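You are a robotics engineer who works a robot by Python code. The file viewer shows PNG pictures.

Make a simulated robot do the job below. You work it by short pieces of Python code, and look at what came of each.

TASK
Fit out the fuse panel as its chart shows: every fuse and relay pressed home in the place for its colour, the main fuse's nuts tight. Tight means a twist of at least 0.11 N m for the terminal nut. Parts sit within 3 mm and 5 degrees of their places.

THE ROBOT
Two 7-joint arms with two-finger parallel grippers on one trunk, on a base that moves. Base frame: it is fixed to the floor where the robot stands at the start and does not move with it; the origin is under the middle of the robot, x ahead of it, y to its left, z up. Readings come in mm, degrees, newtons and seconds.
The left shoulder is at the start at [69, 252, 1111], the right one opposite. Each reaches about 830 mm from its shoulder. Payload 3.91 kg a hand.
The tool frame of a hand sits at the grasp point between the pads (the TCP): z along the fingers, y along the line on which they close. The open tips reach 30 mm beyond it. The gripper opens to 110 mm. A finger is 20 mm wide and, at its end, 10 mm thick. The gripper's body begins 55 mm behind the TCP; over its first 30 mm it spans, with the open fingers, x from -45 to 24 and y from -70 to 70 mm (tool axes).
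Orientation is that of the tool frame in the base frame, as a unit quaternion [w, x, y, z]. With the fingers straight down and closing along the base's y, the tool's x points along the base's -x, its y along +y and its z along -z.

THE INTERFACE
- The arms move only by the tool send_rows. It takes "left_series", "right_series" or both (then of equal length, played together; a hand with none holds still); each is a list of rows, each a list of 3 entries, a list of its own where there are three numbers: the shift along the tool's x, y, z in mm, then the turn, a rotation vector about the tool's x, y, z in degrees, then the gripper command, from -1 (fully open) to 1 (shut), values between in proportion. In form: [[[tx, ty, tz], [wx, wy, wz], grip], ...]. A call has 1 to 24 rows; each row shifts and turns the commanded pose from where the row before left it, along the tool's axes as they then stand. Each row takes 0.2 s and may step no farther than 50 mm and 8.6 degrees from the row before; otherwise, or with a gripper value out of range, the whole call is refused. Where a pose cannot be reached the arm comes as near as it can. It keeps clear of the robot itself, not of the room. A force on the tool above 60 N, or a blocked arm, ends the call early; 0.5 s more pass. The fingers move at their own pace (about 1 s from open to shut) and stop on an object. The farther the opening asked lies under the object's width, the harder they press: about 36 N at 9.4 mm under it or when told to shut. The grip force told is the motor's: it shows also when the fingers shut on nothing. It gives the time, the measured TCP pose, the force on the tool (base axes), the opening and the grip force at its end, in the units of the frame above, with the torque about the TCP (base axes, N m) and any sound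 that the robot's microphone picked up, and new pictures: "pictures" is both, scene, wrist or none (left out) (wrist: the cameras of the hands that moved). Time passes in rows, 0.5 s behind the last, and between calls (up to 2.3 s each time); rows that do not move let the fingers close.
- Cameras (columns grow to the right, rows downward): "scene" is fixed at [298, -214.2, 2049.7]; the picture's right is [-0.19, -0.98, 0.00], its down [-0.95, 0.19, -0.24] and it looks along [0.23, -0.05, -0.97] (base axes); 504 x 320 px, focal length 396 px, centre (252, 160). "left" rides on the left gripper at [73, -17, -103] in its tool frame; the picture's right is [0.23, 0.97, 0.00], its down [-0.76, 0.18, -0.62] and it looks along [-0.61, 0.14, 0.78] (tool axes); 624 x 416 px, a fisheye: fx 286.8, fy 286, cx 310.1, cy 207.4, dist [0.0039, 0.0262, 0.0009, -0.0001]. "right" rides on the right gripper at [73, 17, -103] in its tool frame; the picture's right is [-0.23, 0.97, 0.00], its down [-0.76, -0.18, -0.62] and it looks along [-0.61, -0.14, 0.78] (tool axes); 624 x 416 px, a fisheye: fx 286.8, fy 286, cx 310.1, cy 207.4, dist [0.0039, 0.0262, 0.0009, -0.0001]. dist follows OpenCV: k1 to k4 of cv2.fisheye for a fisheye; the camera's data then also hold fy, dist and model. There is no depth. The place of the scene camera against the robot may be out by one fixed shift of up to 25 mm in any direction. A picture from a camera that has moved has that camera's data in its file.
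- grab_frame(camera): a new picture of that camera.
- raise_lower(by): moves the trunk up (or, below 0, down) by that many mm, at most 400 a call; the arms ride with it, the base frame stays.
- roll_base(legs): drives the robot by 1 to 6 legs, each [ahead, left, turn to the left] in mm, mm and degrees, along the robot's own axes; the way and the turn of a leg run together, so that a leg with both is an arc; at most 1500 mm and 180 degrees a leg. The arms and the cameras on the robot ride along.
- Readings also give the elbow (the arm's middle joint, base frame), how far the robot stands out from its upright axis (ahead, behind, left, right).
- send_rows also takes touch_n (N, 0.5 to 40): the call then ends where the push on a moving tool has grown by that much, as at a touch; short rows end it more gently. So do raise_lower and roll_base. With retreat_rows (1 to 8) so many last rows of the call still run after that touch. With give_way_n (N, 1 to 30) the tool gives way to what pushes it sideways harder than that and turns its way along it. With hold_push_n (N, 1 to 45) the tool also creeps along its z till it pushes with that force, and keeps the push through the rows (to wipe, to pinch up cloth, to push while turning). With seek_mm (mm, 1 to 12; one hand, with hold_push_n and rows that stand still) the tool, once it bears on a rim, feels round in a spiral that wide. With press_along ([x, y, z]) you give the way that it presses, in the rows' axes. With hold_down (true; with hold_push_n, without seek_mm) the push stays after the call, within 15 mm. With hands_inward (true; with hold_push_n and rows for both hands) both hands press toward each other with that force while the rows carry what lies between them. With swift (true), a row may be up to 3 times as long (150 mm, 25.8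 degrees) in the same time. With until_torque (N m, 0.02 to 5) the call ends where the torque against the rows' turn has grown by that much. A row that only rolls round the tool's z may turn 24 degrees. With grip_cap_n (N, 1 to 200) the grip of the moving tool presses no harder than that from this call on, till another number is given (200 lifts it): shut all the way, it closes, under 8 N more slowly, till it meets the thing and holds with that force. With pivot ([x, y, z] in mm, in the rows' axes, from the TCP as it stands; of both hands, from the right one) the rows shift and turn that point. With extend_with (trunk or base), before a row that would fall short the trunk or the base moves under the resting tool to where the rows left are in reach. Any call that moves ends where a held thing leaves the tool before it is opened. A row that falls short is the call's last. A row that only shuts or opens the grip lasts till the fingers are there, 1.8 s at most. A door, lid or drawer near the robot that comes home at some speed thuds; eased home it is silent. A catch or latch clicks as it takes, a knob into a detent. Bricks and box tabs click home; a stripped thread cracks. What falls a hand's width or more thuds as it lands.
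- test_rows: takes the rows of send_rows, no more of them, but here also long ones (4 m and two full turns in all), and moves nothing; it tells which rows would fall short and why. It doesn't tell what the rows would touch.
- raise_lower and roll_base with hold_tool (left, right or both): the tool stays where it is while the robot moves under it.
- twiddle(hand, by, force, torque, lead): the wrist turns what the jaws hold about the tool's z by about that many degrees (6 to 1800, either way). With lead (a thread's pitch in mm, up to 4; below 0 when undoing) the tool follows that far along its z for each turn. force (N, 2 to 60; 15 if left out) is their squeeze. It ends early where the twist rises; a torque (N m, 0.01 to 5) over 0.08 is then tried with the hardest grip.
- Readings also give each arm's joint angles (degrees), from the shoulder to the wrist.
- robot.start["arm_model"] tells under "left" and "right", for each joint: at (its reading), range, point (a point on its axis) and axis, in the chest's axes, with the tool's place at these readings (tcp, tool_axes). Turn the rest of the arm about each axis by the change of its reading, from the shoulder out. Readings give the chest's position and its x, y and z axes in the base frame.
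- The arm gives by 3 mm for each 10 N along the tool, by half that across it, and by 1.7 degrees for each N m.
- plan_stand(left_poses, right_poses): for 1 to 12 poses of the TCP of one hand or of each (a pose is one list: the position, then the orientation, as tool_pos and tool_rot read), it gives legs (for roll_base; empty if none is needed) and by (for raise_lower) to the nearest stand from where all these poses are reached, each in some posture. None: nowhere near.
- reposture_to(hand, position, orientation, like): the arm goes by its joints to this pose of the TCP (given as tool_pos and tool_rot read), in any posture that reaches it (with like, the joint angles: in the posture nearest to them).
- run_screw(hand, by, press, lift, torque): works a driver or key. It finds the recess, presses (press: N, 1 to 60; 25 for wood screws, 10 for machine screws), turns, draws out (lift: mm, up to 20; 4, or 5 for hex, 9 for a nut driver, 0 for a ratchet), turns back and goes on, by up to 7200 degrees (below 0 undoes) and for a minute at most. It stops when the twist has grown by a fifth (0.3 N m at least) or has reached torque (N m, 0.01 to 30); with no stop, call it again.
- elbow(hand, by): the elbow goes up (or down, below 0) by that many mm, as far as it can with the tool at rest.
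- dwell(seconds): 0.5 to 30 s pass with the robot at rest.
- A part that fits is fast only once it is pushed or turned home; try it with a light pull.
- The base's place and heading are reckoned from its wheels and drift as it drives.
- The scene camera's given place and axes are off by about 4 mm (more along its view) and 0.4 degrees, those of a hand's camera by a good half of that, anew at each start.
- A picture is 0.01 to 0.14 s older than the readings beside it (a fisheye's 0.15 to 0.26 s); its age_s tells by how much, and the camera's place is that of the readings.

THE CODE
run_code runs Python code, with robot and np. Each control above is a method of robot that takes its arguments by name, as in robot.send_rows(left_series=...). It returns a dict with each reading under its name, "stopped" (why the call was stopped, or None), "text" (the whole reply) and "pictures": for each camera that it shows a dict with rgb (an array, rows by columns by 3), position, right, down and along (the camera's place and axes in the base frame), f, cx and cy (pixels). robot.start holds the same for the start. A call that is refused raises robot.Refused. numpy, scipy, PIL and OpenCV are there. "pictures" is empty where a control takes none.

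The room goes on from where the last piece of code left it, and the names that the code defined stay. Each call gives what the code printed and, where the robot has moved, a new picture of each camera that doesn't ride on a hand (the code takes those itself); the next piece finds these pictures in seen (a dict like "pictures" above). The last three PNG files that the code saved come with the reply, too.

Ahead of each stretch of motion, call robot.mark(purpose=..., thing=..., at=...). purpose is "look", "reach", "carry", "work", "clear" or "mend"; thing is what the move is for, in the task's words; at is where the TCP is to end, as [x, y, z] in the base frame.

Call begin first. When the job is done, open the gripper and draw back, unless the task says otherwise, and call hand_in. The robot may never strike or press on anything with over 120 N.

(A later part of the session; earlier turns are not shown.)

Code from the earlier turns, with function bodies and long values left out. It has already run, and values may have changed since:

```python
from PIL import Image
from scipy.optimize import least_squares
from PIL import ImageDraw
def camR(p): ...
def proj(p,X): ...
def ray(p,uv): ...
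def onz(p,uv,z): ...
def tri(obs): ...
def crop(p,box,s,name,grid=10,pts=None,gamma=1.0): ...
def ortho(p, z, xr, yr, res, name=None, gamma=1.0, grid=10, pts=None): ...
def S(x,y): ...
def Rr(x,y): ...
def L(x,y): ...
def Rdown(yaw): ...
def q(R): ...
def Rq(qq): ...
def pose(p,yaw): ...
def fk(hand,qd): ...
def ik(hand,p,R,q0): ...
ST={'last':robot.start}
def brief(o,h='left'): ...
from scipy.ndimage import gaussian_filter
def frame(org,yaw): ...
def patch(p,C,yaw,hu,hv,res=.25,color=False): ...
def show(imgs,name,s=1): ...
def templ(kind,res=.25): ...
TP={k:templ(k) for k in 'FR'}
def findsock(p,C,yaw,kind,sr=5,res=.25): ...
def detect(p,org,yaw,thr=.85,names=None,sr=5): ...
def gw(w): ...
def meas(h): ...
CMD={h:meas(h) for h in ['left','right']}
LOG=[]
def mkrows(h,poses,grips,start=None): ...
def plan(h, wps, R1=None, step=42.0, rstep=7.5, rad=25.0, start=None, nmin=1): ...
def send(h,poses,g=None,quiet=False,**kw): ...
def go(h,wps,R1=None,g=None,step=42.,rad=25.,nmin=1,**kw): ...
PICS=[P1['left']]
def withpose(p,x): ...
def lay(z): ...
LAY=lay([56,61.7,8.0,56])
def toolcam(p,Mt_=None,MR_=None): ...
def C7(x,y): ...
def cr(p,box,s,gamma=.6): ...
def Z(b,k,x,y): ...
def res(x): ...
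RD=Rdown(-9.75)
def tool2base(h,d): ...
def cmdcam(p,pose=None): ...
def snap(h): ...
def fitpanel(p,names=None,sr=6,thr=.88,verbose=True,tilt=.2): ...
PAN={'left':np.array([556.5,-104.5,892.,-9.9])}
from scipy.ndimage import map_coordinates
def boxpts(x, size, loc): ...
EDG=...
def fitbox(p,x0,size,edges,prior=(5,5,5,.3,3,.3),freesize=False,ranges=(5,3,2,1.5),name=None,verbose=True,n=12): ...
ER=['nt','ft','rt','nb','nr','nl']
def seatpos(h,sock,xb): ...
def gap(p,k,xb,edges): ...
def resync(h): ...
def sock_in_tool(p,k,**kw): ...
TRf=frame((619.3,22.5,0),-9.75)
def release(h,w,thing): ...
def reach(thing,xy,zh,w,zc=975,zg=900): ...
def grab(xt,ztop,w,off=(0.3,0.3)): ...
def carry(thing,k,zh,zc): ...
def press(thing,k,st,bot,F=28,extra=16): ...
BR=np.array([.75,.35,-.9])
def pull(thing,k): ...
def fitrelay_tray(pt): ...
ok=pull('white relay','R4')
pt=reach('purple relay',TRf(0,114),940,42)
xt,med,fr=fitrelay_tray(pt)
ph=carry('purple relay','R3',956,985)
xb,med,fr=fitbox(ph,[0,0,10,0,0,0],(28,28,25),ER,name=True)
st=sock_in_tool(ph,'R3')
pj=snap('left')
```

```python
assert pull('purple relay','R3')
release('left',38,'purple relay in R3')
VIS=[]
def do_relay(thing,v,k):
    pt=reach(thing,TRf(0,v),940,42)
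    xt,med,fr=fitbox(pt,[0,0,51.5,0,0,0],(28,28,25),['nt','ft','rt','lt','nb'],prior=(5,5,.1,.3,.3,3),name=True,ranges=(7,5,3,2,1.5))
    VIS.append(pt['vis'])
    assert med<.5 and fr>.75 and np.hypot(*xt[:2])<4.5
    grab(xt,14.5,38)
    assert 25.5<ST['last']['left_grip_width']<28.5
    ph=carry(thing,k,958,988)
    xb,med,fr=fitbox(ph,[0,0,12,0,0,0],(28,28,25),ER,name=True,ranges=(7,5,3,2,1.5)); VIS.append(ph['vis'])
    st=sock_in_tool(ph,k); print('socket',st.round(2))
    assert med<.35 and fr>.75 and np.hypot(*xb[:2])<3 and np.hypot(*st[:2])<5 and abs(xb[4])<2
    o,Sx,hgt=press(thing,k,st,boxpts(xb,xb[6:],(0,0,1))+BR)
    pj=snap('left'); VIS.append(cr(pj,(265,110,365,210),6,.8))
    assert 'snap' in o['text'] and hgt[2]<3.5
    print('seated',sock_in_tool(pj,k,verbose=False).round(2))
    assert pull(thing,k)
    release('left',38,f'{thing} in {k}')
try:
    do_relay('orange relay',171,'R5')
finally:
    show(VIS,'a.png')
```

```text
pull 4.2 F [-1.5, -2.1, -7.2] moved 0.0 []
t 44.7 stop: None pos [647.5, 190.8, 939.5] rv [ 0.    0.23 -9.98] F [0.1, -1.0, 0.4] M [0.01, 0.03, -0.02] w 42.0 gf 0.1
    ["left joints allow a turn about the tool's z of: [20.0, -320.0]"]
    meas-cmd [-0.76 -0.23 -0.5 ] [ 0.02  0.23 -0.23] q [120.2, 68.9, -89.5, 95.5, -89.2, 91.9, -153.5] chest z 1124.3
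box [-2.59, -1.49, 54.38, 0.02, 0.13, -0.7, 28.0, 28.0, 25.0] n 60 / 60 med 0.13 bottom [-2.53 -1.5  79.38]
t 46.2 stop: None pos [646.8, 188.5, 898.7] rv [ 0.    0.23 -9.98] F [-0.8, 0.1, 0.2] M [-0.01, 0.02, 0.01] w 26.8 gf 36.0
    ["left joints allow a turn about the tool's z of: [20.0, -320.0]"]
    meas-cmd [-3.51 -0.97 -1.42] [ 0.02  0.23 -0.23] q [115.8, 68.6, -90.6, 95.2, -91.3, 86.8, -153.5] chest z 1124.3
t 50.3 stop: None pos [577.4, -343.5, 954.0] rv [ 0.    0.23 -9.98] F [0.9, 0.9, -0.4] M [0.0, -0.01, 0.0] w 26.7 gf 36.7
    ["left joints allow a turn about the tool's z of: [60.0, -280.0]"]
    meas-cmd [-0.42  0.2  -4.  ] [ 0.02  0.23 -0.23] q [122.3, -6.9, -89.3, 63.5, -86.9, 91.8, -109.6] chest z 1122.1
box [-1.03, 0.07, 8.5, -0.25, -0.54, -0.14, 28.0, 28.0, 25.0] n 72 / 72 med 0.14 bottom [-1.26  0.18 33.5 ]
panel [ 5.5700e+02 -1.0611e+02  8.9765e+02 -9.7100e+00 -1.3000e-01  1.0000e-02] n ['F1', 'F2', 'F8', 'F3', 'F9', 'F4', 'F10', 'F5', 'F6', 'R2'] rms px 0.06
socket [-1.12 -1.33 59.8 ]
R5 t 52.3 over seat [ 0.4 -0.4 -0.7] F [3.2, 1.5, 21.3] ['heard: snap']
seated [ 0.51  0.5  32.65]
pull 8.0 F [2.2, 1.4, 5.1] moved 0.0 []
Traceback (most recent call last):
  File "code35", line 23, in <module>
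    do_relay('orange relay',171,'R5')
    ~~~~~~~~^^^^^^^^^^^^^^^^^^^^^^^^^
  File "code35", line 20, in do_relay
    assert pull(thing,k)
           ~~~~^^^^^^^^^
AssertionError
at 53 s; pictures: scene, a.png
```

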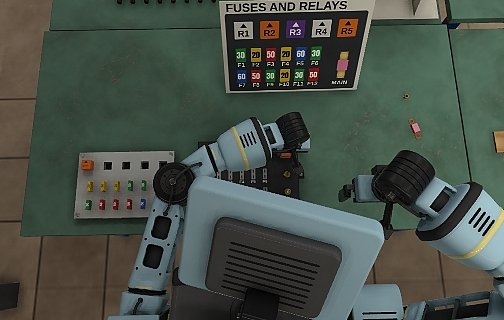

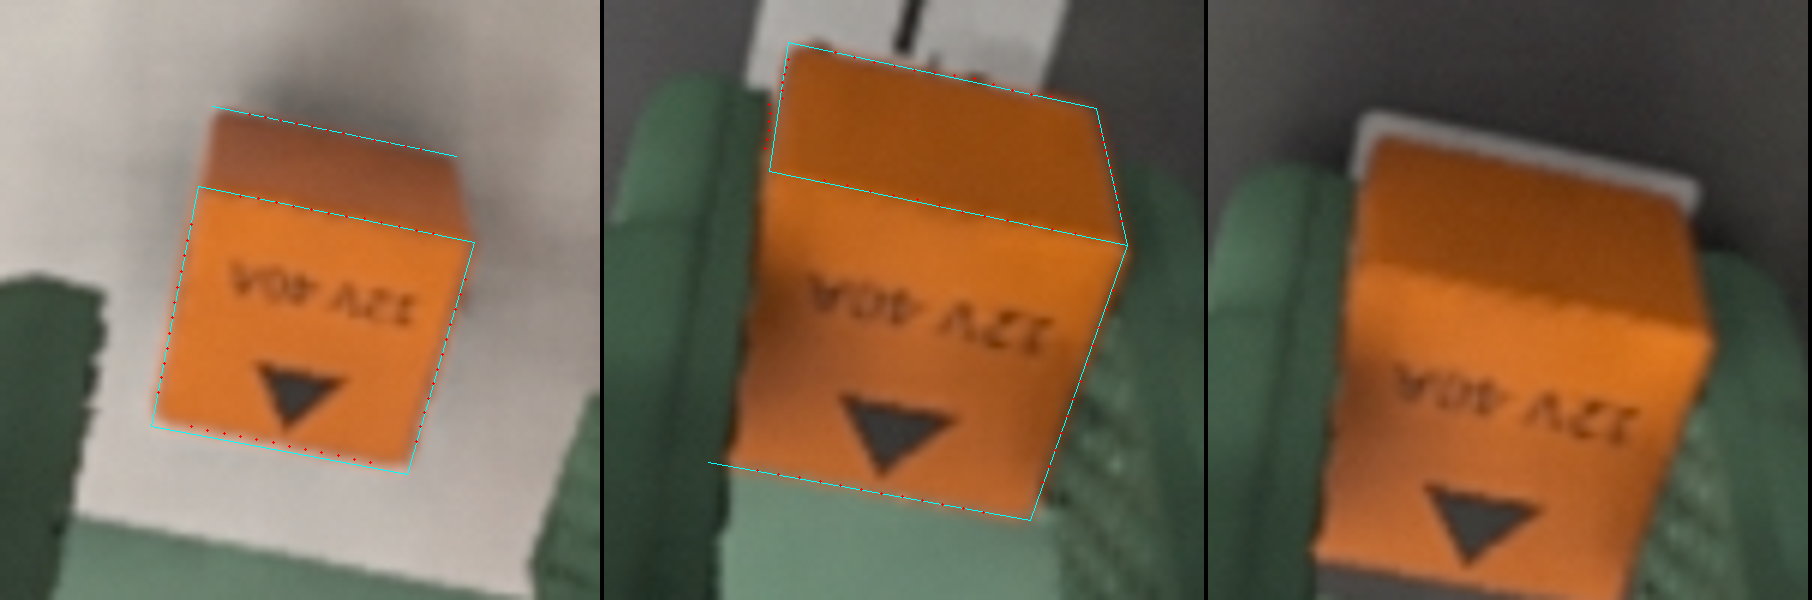

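```python
CMD['left']=(CMD['left'][0]-[0,0,8+2.5],RD)   # the aim really lay about 10.5 mm deep
assert pull('orange relay','R5')
release('left',38,'orange relay in R5')
def press(thing,k,st,bot,F=25,extra=24):
    Sx=tool2base('left',np.array(st)-bot); h0=CMD['left'][0][2]-Sx[2]
    robot.mark(purpose='work',thing=f'press {thing} home in {k}',at=Sx.tolist())
    m0=meas('left')[0]-CMD['left'][0]
    dzs=[d for d in np.arange(h0-5,-extra-1,-5.)]
    o=send('left',[(Sx+[0,0,dz],RD) for dz in dzs],touch_n=F,quiet=True)
    hgt=(meas('left')[0]-m0-Sx); ex=[x[:30] for x in o['text'].split('\n') if x.startswith(('heard','stopped'))]
    print(k,'t',o['t'],'over seat',hgt.round(1),'F',o['left_contact_force'],ex)
    if o['stopped']: CMD['left']=(Sx.copy(),RD)
    return o,Sx,hgt
def fittray(pt,ztop,size,edges):
    z=CMD['left'][0][2]-ztop
    return fitbox(pt,[0,0,z,0,0,0],size,edges,prior=(5,5,.002,.02,.02,3),name=True,ranges=(7,5,3,2,1.5))
print(CMD['left'][0],meas('left')[0])
VIS=[]
pt=reach('orange relay',TRf(0,227),940,42)
xt,med,fr=fittray(pt,891,(28,28,25),['nt','ft','rt','lt','nb']); show([pt['vis']],'a.png'); crop(pt,(0,0,624,416),2,'b.png',grid=0)
```

```text
pull 5.0 F [2.1, 1.5, -6.6] moved 0.0 []
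[ 578.10909805 -345.63142009  933.34478114] [ 577.6 -346.1  926.5]
t 58.7 stop: None pos [656.4, 247.6, 937.8] rv [ 0.    0.   -9.87] F [0.0, -0.2, 0.5] M [-0.03, 0.02, 0.03] w 41.8 gf 0.0
    ["left joints allow a turn about the tool's z of: [10.0, -330.0]"]
    meas-cmd [-1.34  1.38 -2.2 ] [ 0.    0.   -0.12] q [116.1, 71.9, -84.9, 88.7, -90.8, 92.8, -163.2] chest z 1126.0
box [-3.26, -3.29, 49.0, -0.0, 0.01, -0.29, 28.0, 28.0, 25.0] n 60 / 60 med 0.17 bottom [-3.26 -3.29 74.  ]
at 59 s; pictures: scene, a.png, b.png
```

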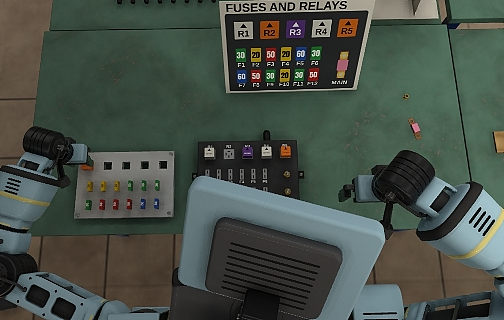

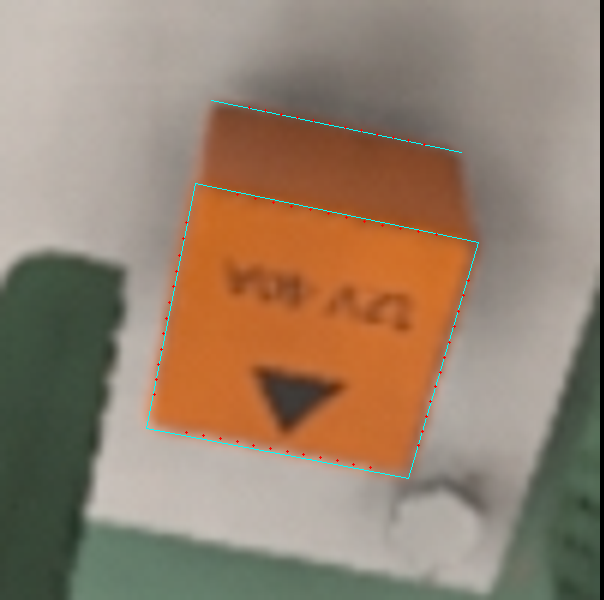

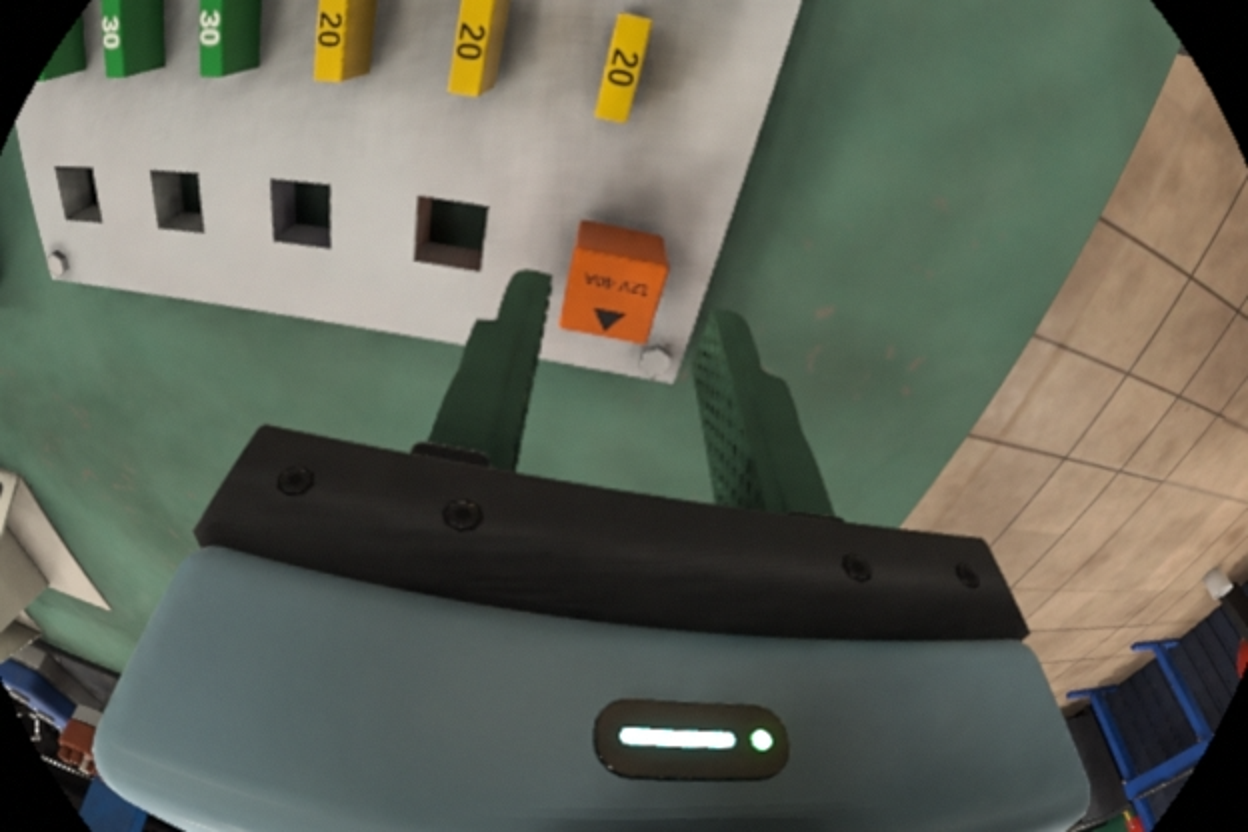

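```python
def finish_relay(thing,k):
    assert 25.5<ST['last']['left_grip_width']<28.5
    ph=carry(thing,k,960,988)
    xb,med,fr=fitbox(ph,[0,0,12,0,0,0],(28,28,25),ER,name=True,ranges=(7,5,3,2,1.5)); VIS.append(ph['vis'])
    st=sock_in_tool(ph,k); print('socket',st.round(2))
    assert med<.35 and fr>.75 and np.hypot(*xb[:2])<3 and np.hypot(*st[:2])<5 and abs(xb[4])<2
    o,Sx,hgt=press(thing,k,st,boxpts(xb,xb[6:],(0,0,1))+BR+[.5,0,0])
    pj=snap('left'); VIS.append(cr(pj,(265,110,365,210),6,.8))
    assert 'snap' in o['text'] and hgt[2]<3.5
    print('seated',sock_in_tool(pj,k,verbose=False).round(2))
    assert pull(thing,k)
VIS=[]
try:
    grab(xt,13,38)
    finish_relay('orange relay','R2')
finally:
    show(VIS,'a.png')
```

```text
t 60.2 stop: None pos [658.5, 242.5, 899.4] rv [ 0.    0.   -9.87] F [-0.2, -0.4, 0.9] M [-0.01, 0.01, 0.04] w 26.5 gf 35.8
    ["left joints allow a turn about the tool's z of: [10.0, -330.0]"]
    meas-cmd [-1.65 -0.27 -4.6 ] [ 0.    0.   -0.12] q [114.4, 71.0, -89.0, 88.3, -91.3, 87.0, -162.7] chest z 1125.6
t 63.7 stop: None pos [606.5, -178.6, 957.2] rv [ 0.    0.   -9.87] F [-0.2, 0.3, 0.0] M [-0.06, 0.01, 0.02] w 26.5 gf 36.1
    ["left joints allow a turn about the tool's z of: [60.0, -280.0]"]
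    meas-cmd [ 0.23 -0.48 -2.8 ] [ 0.    0.   -0.12] q [122.1, 21.7, -88.0, 90.7, -87.1, 93.1, -110.9] chest z 1119.5
box [0.17, 0.17, 8.93, -0.09, -0.45, -0.34, 28.0, 28.0, 25.0] n 71 / 72 med 0.15 bottom [-2.000e-02  2.100e-01  3.393e+01]
panel [ 556.97 -106.77  897.19   -9.68    0.     -0.  ] n ['F1', 'F2', 'F3', 'F4'] rms px 0.05
socket [-1.11 -1.94 62.81]
R2 t 66.2 over seat [ 0.   1.8 -1.7] F [-0.2, 3.5, 2.8] ['heard: snap', 'stopped in row 10 (left hand):']
seated [ 1.84  0.17 32.17]
pull 3.9 F [2.9, 0.5, -6.0] moved 0.0 []
at 67 s; pictures: scene, a.png
```

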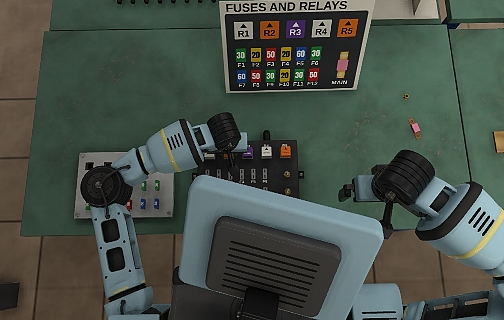

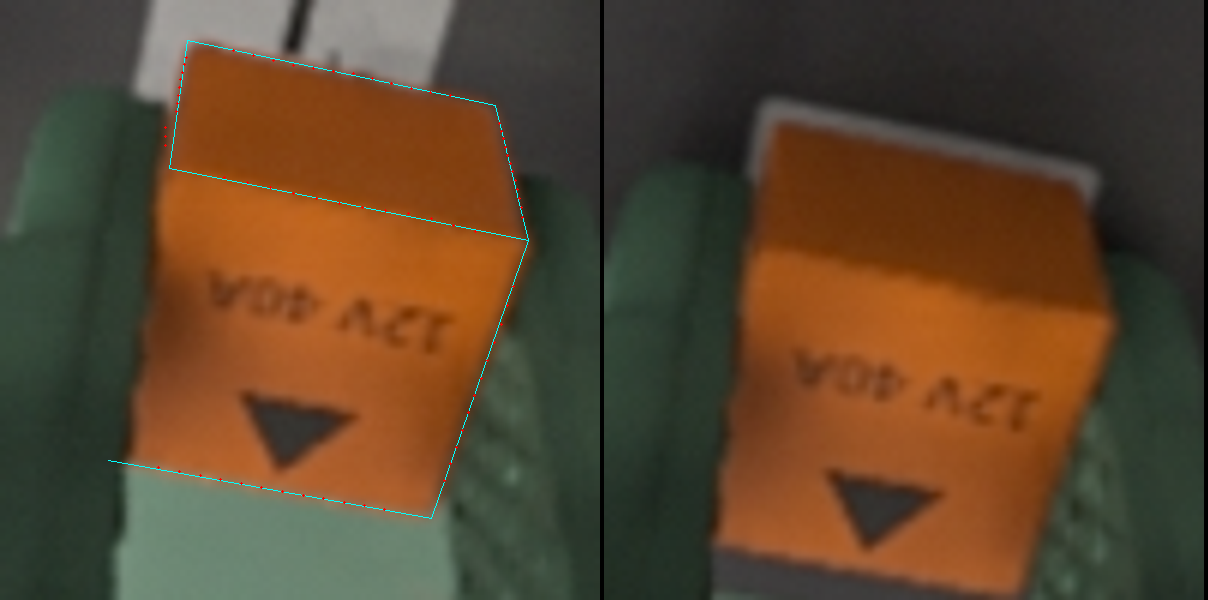

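```python
release('left',38,'orange relay in R2')
CMD['left']=(CMD['left'][0]-[0,0,3],RD); PAN['left']=np.array([556.7,-105.6,893.8,-9.7])
def trayf(row,i): return TRf(-64.5-56*row,14+40*i)
pt=reach('green 30 fuse',trayf(0,0),932,24,zc=968,zg=899)
crop(pt,(0,0,624,416),2,'b.png',grid=0)
FS=(29.2,8.9,21.6)
xt,med,fr=fittray(pt,884.5,FS,['nt','ft','rt','lt','nb','nr','nl']); v1=pt['vis']
xt2,med,fr=fitbox(pt,xt[:6],FS,['nt','ft','rt','lt','nb','nr','nl'],prior=(5,5,.002,.02,.02,3),freesize=(3,3,3),name=True); show([v1,pt['vis']],'a.png')
```

```text
t 70.1 stop: None pos [557.5, 49.2, 930.6] rv [ 0.   -0.11 -9.98] F [0.0, 1.2, 0.3] M [0.0, 0.0, -0.04] w 23.7 gf 0.0
    ["left joints allow a turn about the tool's z of: [50.0, -290.0]"]
    meas-cmd [-0.6   1.98 -1.4 ] [-0.01 -0.11 -0.23] q [118.4, 62.0, -87.3, 120.5, -89.3, 92.0, -121.6] chest z 1120.4
box [-1.27, -2.4, 47.5, 0.0, -0.0, -0.22, 29.2, 8.9, 21.6] n 77 / 84 med 0.41 bottom [-1.27 -2.4  69.1 ]
box [-0.84, -2.44, 47.5, 0.0, -0.0, -0.31, 28.38, 8.55, 20.52] n 78 / 84 med 0.15 bottom [-0.85 -2.44 68.02]
at 70 s; pictures: scene, b.png, a.png
```

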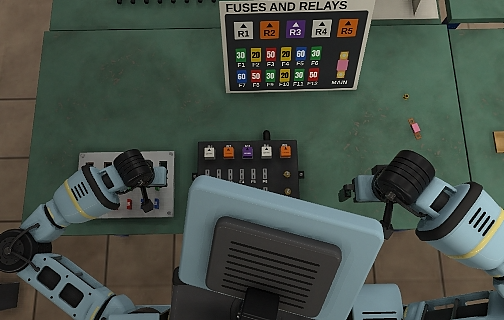

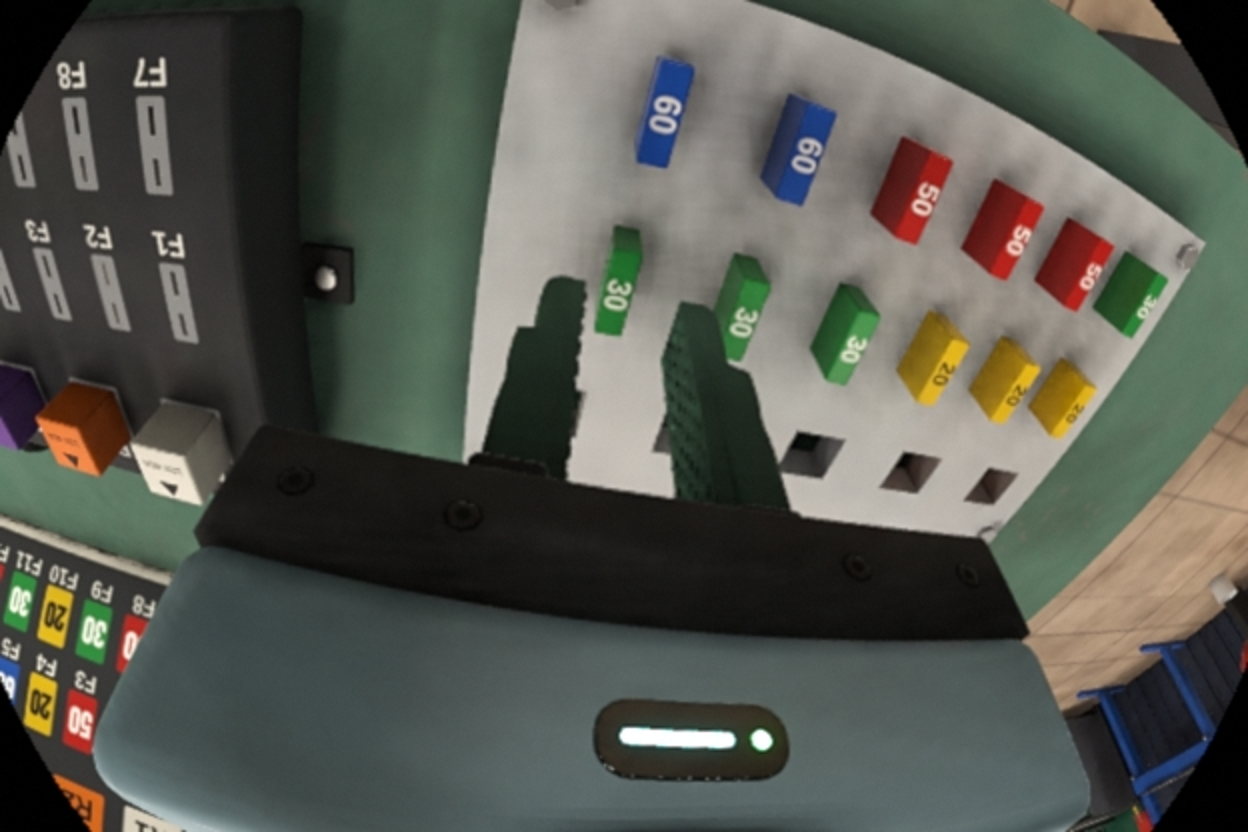

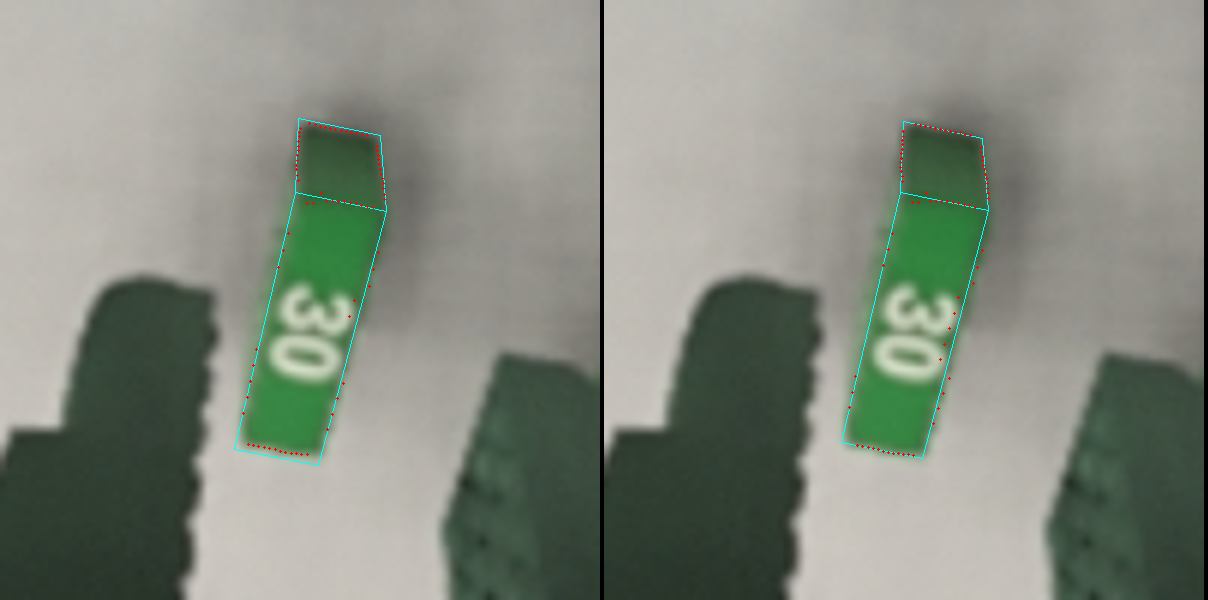

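```python
import inspect
PW=[1.0]
def fitbox(p,x0,size,edges,prior=(5,5,5,.3,3,.3),freesize=False,ranges=(5,3,2,1.5),name=None,verbose=True,n=12,tsd={}):
    t=toolcam(p); img=gaussian_filter(16*((p['rgb'].astype(float)+2)/256)**PW[0],(.6,.6,0))
    x=np.r_[x0,size].astype(float); xi=x.copy()
    for sr in ranges:
        LOC=[];UV=[];NN=[]
        for e in edges:
            a,b=map(np.array,EDG[e]); ts=np.array(tsd.get(e,np.linspace(.15,.85,n)))
            loc=a+ts[:,None]*(b-a); uv=proj(t,boxpts(x,x[6:],loc)); uv2=proj(t,boxpts(x,x[6:],loc+.01*(b-a)))
            d=uv2-uv; d/=np.linalg.norm(d,axis=1)[:,None]; nn=np.c_[-d[:,1],d[:,0]]
            ss=np.arange(-sr-.5,sr+.51,.25)
            prof=np.zeros((len(ts),len(ss),3))
            for dt in (-.7,0,.7):
                Q=uv[:,None]+ss[None,:,None]*nn[:,None]+dt*d[:,None]
                prof+=np.stack([map_coordinates(img[...,c],[Q[...,1],Q[...,0]],order=3,prefilter=False) for c in range(3)],-1)
            g=np.linalg.norm(prof[:,2:]-prof[:,:-2],axis=2); s2=ss[1:-1]
            g=gaussian_filter(g,(1.0,0),mode='nearest')
            for i in range(len(ts)):
                j=g[i].argmax()
                if j in(0,len(s2)-1) or g[i,j]<.2: continue
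                dj=.5*(g[i,j-1]-g[i,j+1])/(g[i,j-1]-2*g[i,j]+g[i,j+1])
                LOC.append(loc[i]);UV.append(uv[i]+(s2[j]+dj*.25)*nn[i]);NN.append(nn[i])
        LOC,UV,NN=map(np.array,(LOC,UV,NN))
        sp=np.r_[prior,(freesize if freesize is not False else (1e-3,)*3)]
        def res(y):
            r_=((proj(t,boxpts(y,y[6:],LOC))-UV)*NN).sum(1)/.3
            r_=np.sign(r_)*np.sqrt(2*(np.sqrt(1+r_**2)-1))
            return np.r_[r_*.6,(y-xi)/sp]
        o=least_squares(res,x); x=o.x
    rr=((proj(t,boxpts(x,x[6:],LOC))-UV)*NN).sum(1)
    if verbose: print('box',x.round(2).tolist(),'n',len(LOC),'/',n*len(edges),'med',np.median(abs(rr)).round(2),'bottom',boxpts(x,x[6:],(0,0,1)).round(2))
    if name:
        c=proj(t,boxpts(x,x[6:],(0,0,.3)))[0].astype(int); b=(c[0]-40,c[1]-50,c[0]+40,c[1]+50); s_=5
        im=Image.fromarray(cr(p,b,s_,.8)); d=ImageDraw.Draw(im)
        for e in edges:
            uv=(proj(t,boxpts(x,x[6:],EDG[e]))-b[:2]+.5)*s_; d.line(uv.ravel().tolist(),fill='cyan')
        for u in (UV-b[:2]+.5)*s_: d.ellipse([u[0]-1,u[1]-1,u[0]+1,u[1]+1],fill='red')
        p['vis']=np.array(im)
    return x,np.median(abs(rr)),len(LOC)/(n*len(edges))
outer=np.r_[np.linspace(.06,.24,6),np.linspace(.76,.94,6)]
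TS={'rt':outer,'lt':outer}
for pw in (1.0,1.5):
    PW[0]=pw; vs=[]
    for x0,ed in [([-1,-2.4,47.5],['nt','ft','rt','lt','nb','nr','nl']),([-1,38,47.5],['nt','rt','nb','nr','ft']),([-1,78.5,47.5],['nt','ft','rt','nb','nr','lb','fl']),([55.5,-2.4,47.5],['nt','ft','rt','lt']),([55.5,38,47.5],['ft','rt','nb','lb','fl','nt'])]:
        fitbox(pt,x0+[0,0,0],FS,ed,prior=(5,5,.002,.02,.02,3),freesize=(3,3,3),name=True,tsd=TS); vs.append(pt['vis'])
show(vs,'a.png')
r_=fitpanel(pt,sr=8)
```

```text
box [-1.1, -2.36, 47.5, 0.0, -0.0, -0.17, 28.15, 8.87, 21.78] n 84 / 84 med 0.1 bottom [-1.1  -2.36 69.28]
box [-1.87, 37.56, 47.5, 0.0, -0.0, 0.32, 29.9, 8.82, 21.77] n 57 / 60 med 0.11 bottom [-1.87 37.56 69.27]
box [-0.98, 77.86, 47.5, -0.0, 0.0, 0.0, 28.31, 8.22, 21.63] n 80 / 84 med 0.07 bottom [-0.98 77.86 69.13]
box [53.95, -2.2, 47.5, 0.0, 0.0, 0.18, 28.98, 8.78, 21.6] n 48 / 48 med 0.05 bottom [53.95 -2.2  69.1 ]
box [53.87, 37.92, 47.5, 0.0, -0.0, 0.17, 28.6, 8.18, 22.27] n 72 / 72 med 0.07 bottom [53.87 37.92 69.77]
box [-1.18, -2.38, 47.5, 0.0, -0.0, -0.24, 28.17, 9.09, 22.22] n 84 / 84 med 0.11 bottom [-1.18 -2.38 69.72]
box [-1.85, 37.63, 47.5, 0.0, -0.0, 0.34, 29.87, 8.83, 21.99] n 57 / 60 med 0.1 bottom [-1.85 37.63 69.49]
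box [-1.01, 77.87, 47.5, -0.0, 0.0, 0.07, 28.41, 8.34, 21.73] n 80 / 84 med 0.08 bottom [-1.01 77.87 69.23]
box [53.94, -2.21, 47.5, 0.0, 0.0, 0.23, 29.09, 8.92, 21.6] n 48 / 48 med 0.05 bottom [53.94 -2.21 69.1 ]
box [53.88, 37.95, 47.5, 0.0, -0.0, 0.18, 28.76, 8.24, 22.45] n 72 / 72 med 0.08 bottom [53.88 37.95 69.95]
panel [ 5.5961e+02 -1.0737e+02  8.9054e+02 -9.7100e+00 -4.0000e-02  1.2000e-01] n ['F1', 'F7', 'F2', 'F8', 'F3'] rms px 0.05
at 70 s; pictures: none, as the robot has not moved
```

```python
PW[0]=1.2
pt2=snap('left'); print(pt['position'],pt2['position'],pt['age_s'],pt2['age_s'])
r_=fitpanel(pt2,sr=8)
EF=['nt','ft','rt','lt','nb','nr','nl']
xt,_,_=fitbox(pt2,[-1,-2.4,47.5,0,0,0],FS,EF,prior=(5,5,.002,.02,.02,3),freesize=(3,3,3),name=True,tsd=TS)
for h,c,o in LOG[-22:]: print(o['t'],c[0].round(1),(np.array(o['left_tool_pos'])-c[0]).round(1),o['chest position'])
```

```text
[ 479.5   44.5 1032.8] [ 479.5   44.5 1032.8] 0.234 0.234
panel [ 5.5961e+02 -1.0737e+02  8.9054e+02 -9.7100e+00 -4.0000e-02  1.2000e-01] n ['F1', 'F7', 'F2', 'F8', 'F3'] rms px 0.05
box [-1.17, -2.36, 47.5, 0.0, -0.0, -0.18, 28.09, 8.93, 22.12] n 83 / 84 med 0.1 bottom [-1.17 -2.36 69.62]
33.1 [640.  134.4 896.7] [-0.4 -0.5  1.5] [125.6, -166.1, 1124.5]
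33.7 [640.  134.4 896.7] [-0.3 -0.5  1.6] [125.7, -166.1, 1124.5]
37.1 [ 596.8 -233.3  956. ] [-0.7 -0.5 -2.4] [126.0, -166.1, 1124.0]
39.8 [ 598.3 -234.3  911. ] [-0.8 -0.4 14.4] [125.4, -166.5, 1125.1]
40.5 [ 598.3 -234.3  930.7] [-0.8 -0.4 -5.3] [126.1, -167.0, 1124.3]
41.5 [ 598.3 -234.3  930.7] [-0.6 -0.5 -4.9] [125.7, -166.8, 1124.4]
44.7 [648.3 191.  940. ] [-0.8 -0.2 -0.5] [125.7, -166.8, 1124.3]
45.6 [650.3 189.5 900.1] [-3.5 -1.  -1.4] [125.7, -166.9, 1124.3]
46.2 [650.3 189.5 900.1] [-3.5 -1.  -1.4] [125.7, -166.8, 1124.3]
50.3 [ 577.8 -343.7  958. ] [-0.4  0.2 -4. ] [126.7, -166.8, 1122.1]
52.3 [ 578.1 -345.6  918. ] [-0.  -0.2  8.1] [124.9, -165.8, 1124.2]
52.9 [ 578.1 -345.6  938.8] [  0.1  -0.2 -12.7] [126.9, -166.9, 1123.2]
53.6 [ 578.1 -345.6  933.3] [ 0.1 -0.3 -7.2] [126.9, -165.7, 1123.6]
54.6 [ 578.1 -345.6  933.3] [-0.5 -0.5 -6.8] [126.1, -166.3, 1121.8]
58.7 [657.7 246.2 940. ] [-1.3  1.4 -2.2] [125.3, -166.6, 1126.0]
59.6 [660.2 242.8 904. ] [-1.7 -0.3 -4.7] [125.5, -166.7, 1125.6]
60.2 [660.2 242.8 904. ] [-1.7 -0.3 -4.6] [125.5, -166.7, 1125.6]
63.7 [ 606.3 -178.1  960. ] [ 0.2 -0.5 -2.8] [126.9, -167.3, 1119.5]
66.2 [ 608.2 -181.   910. ] [ 0.2  1.3 15.7] [126.5, -167.0, 1119.6]
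66.9 [ 608.2 -181.   934.1] [ 0.2  1.3 -8.4] [126.0, -168.4, 1120.7]
67.9 [ 608.2 -181.   934.1] [-0.3  1.4 -8.3] [128.1, -166.1, 1119.9]
70.1 [558.1  47.2 932. ] [-0.6  2.  -1.4] [128.0, -166.0, 1120.4]
at 70 s; pictures: none, as the robot has not moved
```

```python
# label templates from an earlier picture
sv=PAN['left'].copy(); PAN['left']=np.array([557.5,-104.5,892.4,-10.0])
xr,fs=fitpanel(PICS[1]); PAN['left']=sv
cref=cmdcam(PICS[1])
for i in range(1,13):
    u,v=LAY[f'F{i}']; LAY[f'L{i}']=(u-23.5,v)
    C=fs(f'L{i}'); TP[f'L{i}']=(patch(cref,C,xr[3],6.5,11).astype(np.float32),6.5,11)
show([TP[f'L{i}'][0] for i in range(1,13)],'c.png')
def detect(p,org,yaw,thr=.85,names=None,sr=5):
    f=frame(org,yaw); out={}
    for k,(u,v) in LAY.items():
        if names is not None and k not in names: continue
        if k in FILLED: continue
        uv=proj(p,[f(u+a,v+b) for a,b in ([(6,9),(-6,9),(6,-9),(-6,-9)] if k[0]=='L' else [(15,6),(-15,6),(15,-6),(-15,-6)])])
        if not((uv>1).all() and (uv[:,0]<622).all() and (uv[:,1]<406).all()): continue
        X,sc_=findsock(p,f(u,v),yaw,k if k[0]=='L' else k[0],sr)
        if sc_>thr: out[k]=(proj(p,X)[0],X,sc_)
    return out
FILLED={'R1','R2','R3','R4','R5'}
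r_=fitpanel(pt2,sr=8)
def grabz(xt,z,w,off=(0.3,0.2)):
    T=tool2base('left',[xt[0]+off[0],xt[1]+off[1],0]); T[2]=z; P_=CMD['left'][0]
    ps=plan('left',[[T[0],T[1],P_[2]-10],T],RD,step=18,nmin=3,rad=8)
    o=send('left',ps+[ps[-1]],gw(w),quiet=True)
    o=send('left',[CMD['left']],1.0); return o
grabz(xt,904,20)
ph=carry('green 30 fuse','F1',960,980)
crop(ph,(0,0,624,416),2,'a.png',grid=0); crop(ph,(270,100,370,220),8,'b.png',gamma=.7)
st=sock_in_tool(ph,'F1'); print(st)
```

```text
panel [ 5.5757e+02 -1.0448e+02  8.9238e+02 -1.0070e+01 -1.0000e-01 -1.2000e-01] n ['F1', 'F7', 'F2', 'F8', 'F3', 'F9', 'F4', 'F10', 'F5', 'F11', 'F6', 'F12', 'R2', 'R3', 'R4', 'R5'] rms px 0.04
panel [ 5.5952e+02 -1.0721e+02  8.9064e+02 -9.6700e+00 -2.0000e-02  1.3000e-01] n ['F1', 'F7', 'F2', 'F8', 'F3', 'L1', 'L2', 'L3', 'L7', 'L8'] rms px 0.06
t 71.7 stop: None pos [555.3, 44.9, 902.8] rv [ 0.11 -0.11 -9.98] F [0.2, 0.0, 0.8] M [0.01, -0.02, -0.02] w 7.7 gf 35.9
    ["left joints allow a turn about the tool's z of: [50.0, -290.0]"]
    meas-cmd [-3.29 -0.05 -1.2 ] [ 0.1  -0.12 -0.23] q [118.2, 61.6, -91.3, 120.5, -91.7, 88.3, -121.2] chest z 1117.0
t 73.8 stop: None pos [554.8, -105.7, 957.5] rv [ 0.   -0.11 -9.98] F [0.3, 0.9, -0.1] M [0.02, 0.02, 0.01] w 7.7 gf 36.2
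    ["left joints allow a turn about the tool's z of: [60.0, -280.0]"]
    meas-cmd [-1.9 -0.1 -2.5] [-0.01 -0.11 -0.23] q [122.0, 35.7, -87.7, 110.9, -86.2, 93.0, -104.8] chest z 1121.4
panel [ 5.5878e+02 -1.0577e+02  8.9627e+02 -9.6800e+00 -1.6000e-01  1.4000e-01] n ['F7', 'F2', 'F8', 'F3', 'F9', 'F4', 'F5', 'F6', 'L1', 'L2', 'L3', 'L4', 'L5', 'L6'] rms px 0.08
[-2.0787682   0.18093562 63.73458844]
at 74 s; pictures: scene, c.png, a.png, b.png
```

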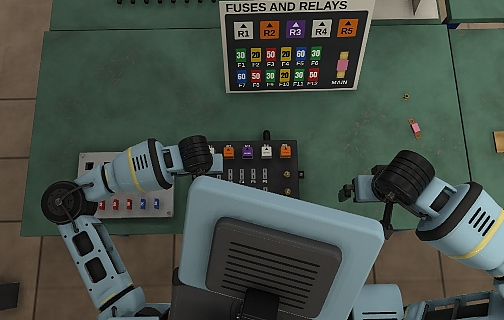

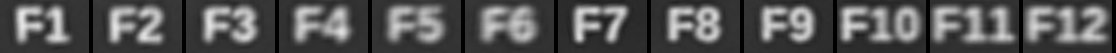

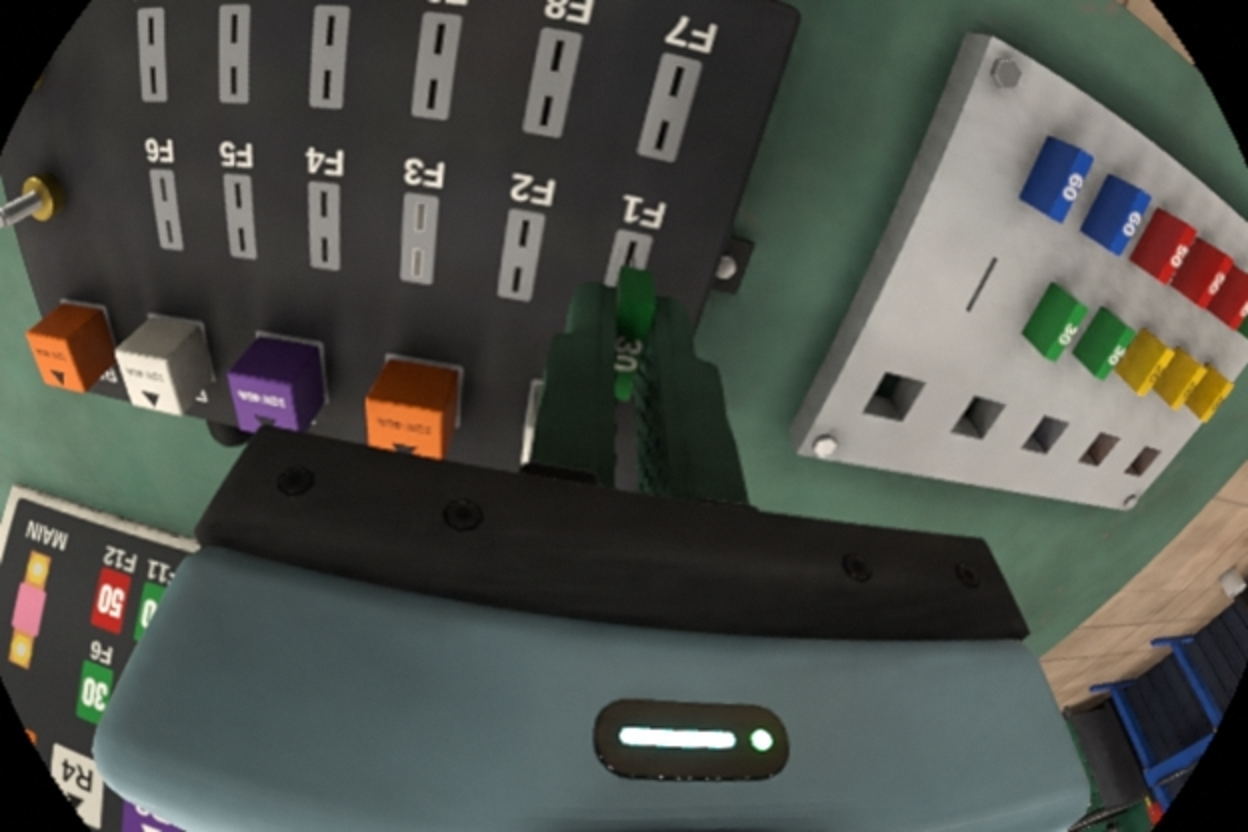

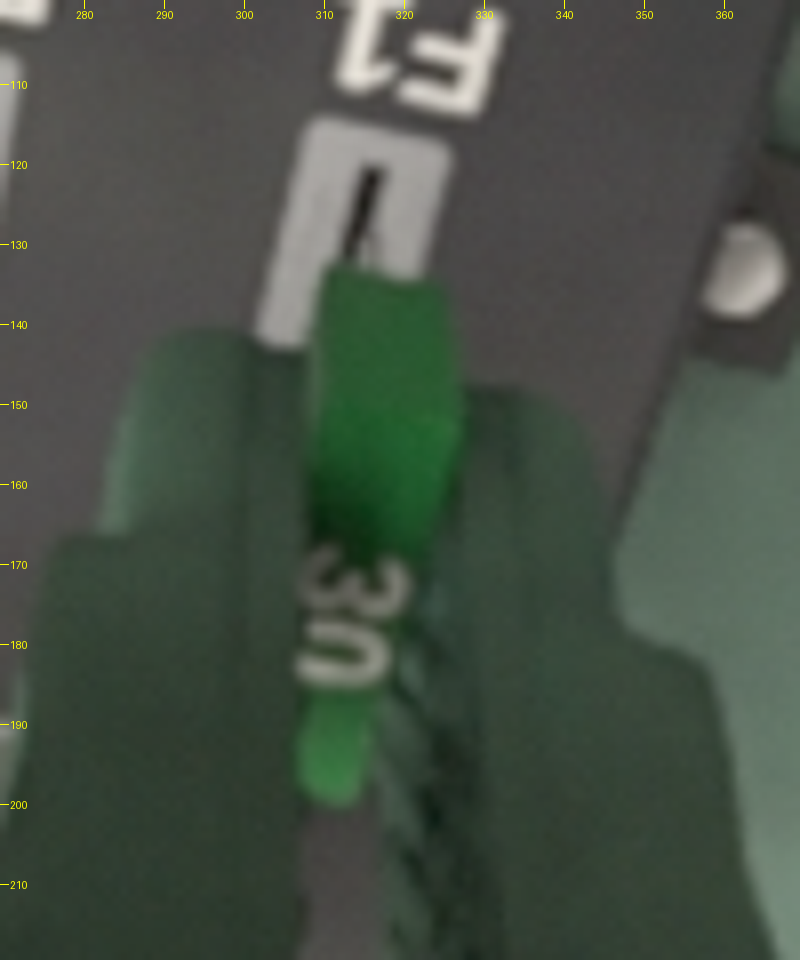

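```python
EH=['nb','nt','ft','nl','nr']; TH={'ft':np.linspace(.55,.85,12),'nb':np.r_[np.linspace(.15,.3,6),np.linspace(.6,.85,6)]}
def fithand(ph,z0,zs=.7,name=True):
    return fitbox(ph,[0,0,z0,0,0,0],(29,8.9,21.6),EH,prior=(4,.4,zs,.2,.4,.2),name=name,tsd=TH,ranges=(6,4,3,2,1.5))
vs=[]
for zs in (.01,.7,5):
    xb,med,fr=fithand(ph,14.4,zs); vs.append(ph['vis'])
show(vs,'a.png')
```

```text
box [-0.2, -0.67, 14.4, 0.02, -0.58, -0.09, 29.0, 8.9, 21.6] n 51 / 60 med 0.62 bottom [-0.42 -0.68 36.  ]
box [-1.34, -0.32, 16.2, 0.01, -0.6, -0.08, 29.0, 8.9, 21.6] n 51 / 60 med 0.47 bottom [-1.56 -0.33 37.8 ]
box [-2.19, -0.09, 17.67, -0.01, -0.48, -0.06, 29.0, 8.9, 21.6] n 51 / 60 med 0.42 bottom [-2.37 -0.09 39.27]
at 74 s; pictures: a.png
```

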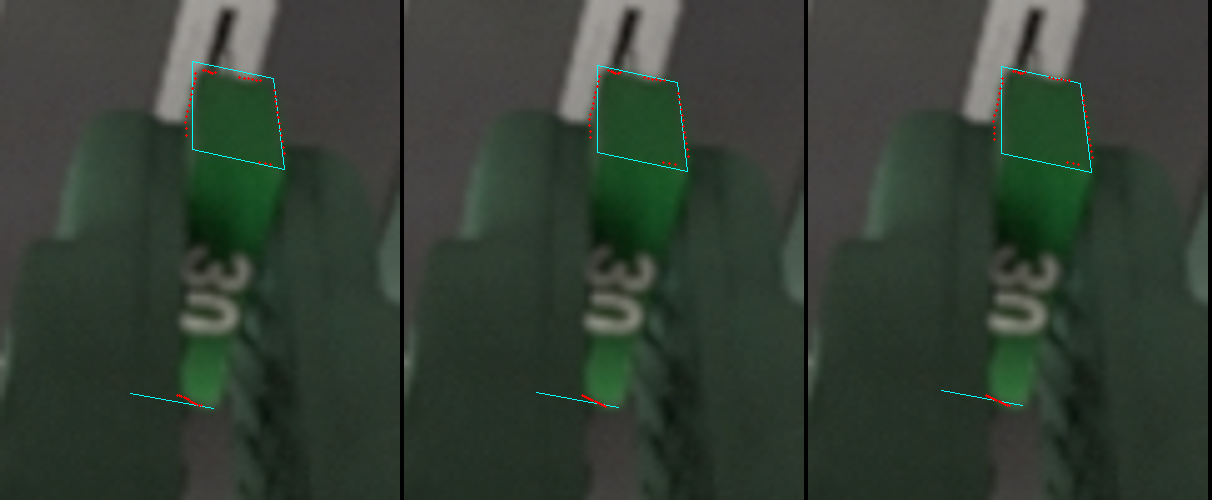

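```python
def feed(thing,k,st,bot,stop=6.5):
    Sx=tool2base('left',np.array(st)-bot); h0=CMD['left'][0][2]-Sx[2]
    robot.mark(purpose='work',thing=f'press {thing} home in {k}',at=Sx.tolist())
    m0=meas('left')[0]-CMD['left'][0]
    dzs=list(np.arange(h0-5,stop,-5.))+[stop]
    o=send('left',[(Sx+[0,0,dz],RD) for dz in dzs],touch_n=6)
    print('over seat',(meas('left')[0]-m0-Sx).round(1))
    return o,Sx,m0
def home(k,Sx,m0,F=25):
    h0=CMD['left'][0][2]-Sx[2]
    o=send('left',[(Sx+[0,0,dz],RD) for dz in np.arange(h0-5,-25,-5.)],touch_n=F,quiet=True)
    hgt=(meas('left')[0]-m0-Sx); ex=[x[:30] for x in o['text'].split('\n') if x.startswith(('heard','stopped'))]
    print(k,'t',o['t'],'over seat',hgt.round(1),'F',o['left_contact_force'],ex)
    if o['stopped']: CMD['left']=(Sx.copy(),RD)
    return o,hgt
o,Sx,m0=feed('green 30 fuse','F1',st,np.array([-.4,0,36]))
if not o['stopped']:
    o,hgt=home('F1',Sx,m0)
pj=snap('left'); crop(pj,(270,100,370,220),8,'b.png',gamma=.7)
print(sock_in_tool(pj,'F1').round(2))
```

```text
t 75.2 stop: None pos [557.5, -106.0, 939.3] rv [ 0.   -0.11 -9.98] F [-1.1, 0.1, 3.7] M [0.04, 0.03, -0.05] w 7.7 gf 35.6
    ["left joints allow a turn about the tool's z of: [60.0, -280.0]"]
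    meas-cmd [-0.89 -0.29  0.53] [-0.01 -0.11 -0.23] q [120.1, 35.8, -88.7, 110.7, -88.4, 91.5, -105.2] chest z 1121.4
over seat [ 1.  -0.2  9.5]
F1 t 76.9 over seat [-0.7 -0.4  0. ] F [-2.1, 1.4, 2.2] ['heard: snap', 'stopped in row 6 (left hand): ']
panel [ 5.5874e+02 -1.0588e+02  8.9657e+02 -9.5700e+00 -1.3000e-01  3.2000e-01] n ['F7', 'F2', 'F8', 'F3', 'F4', 'F5', 'F6', 'L1', 'L2', 'L3', 'L4', 'L5', 'L6'] rms px 0.1
[-0.38 -0.11 35.7 ]
at 77 s; pictures: scene, b.png
```

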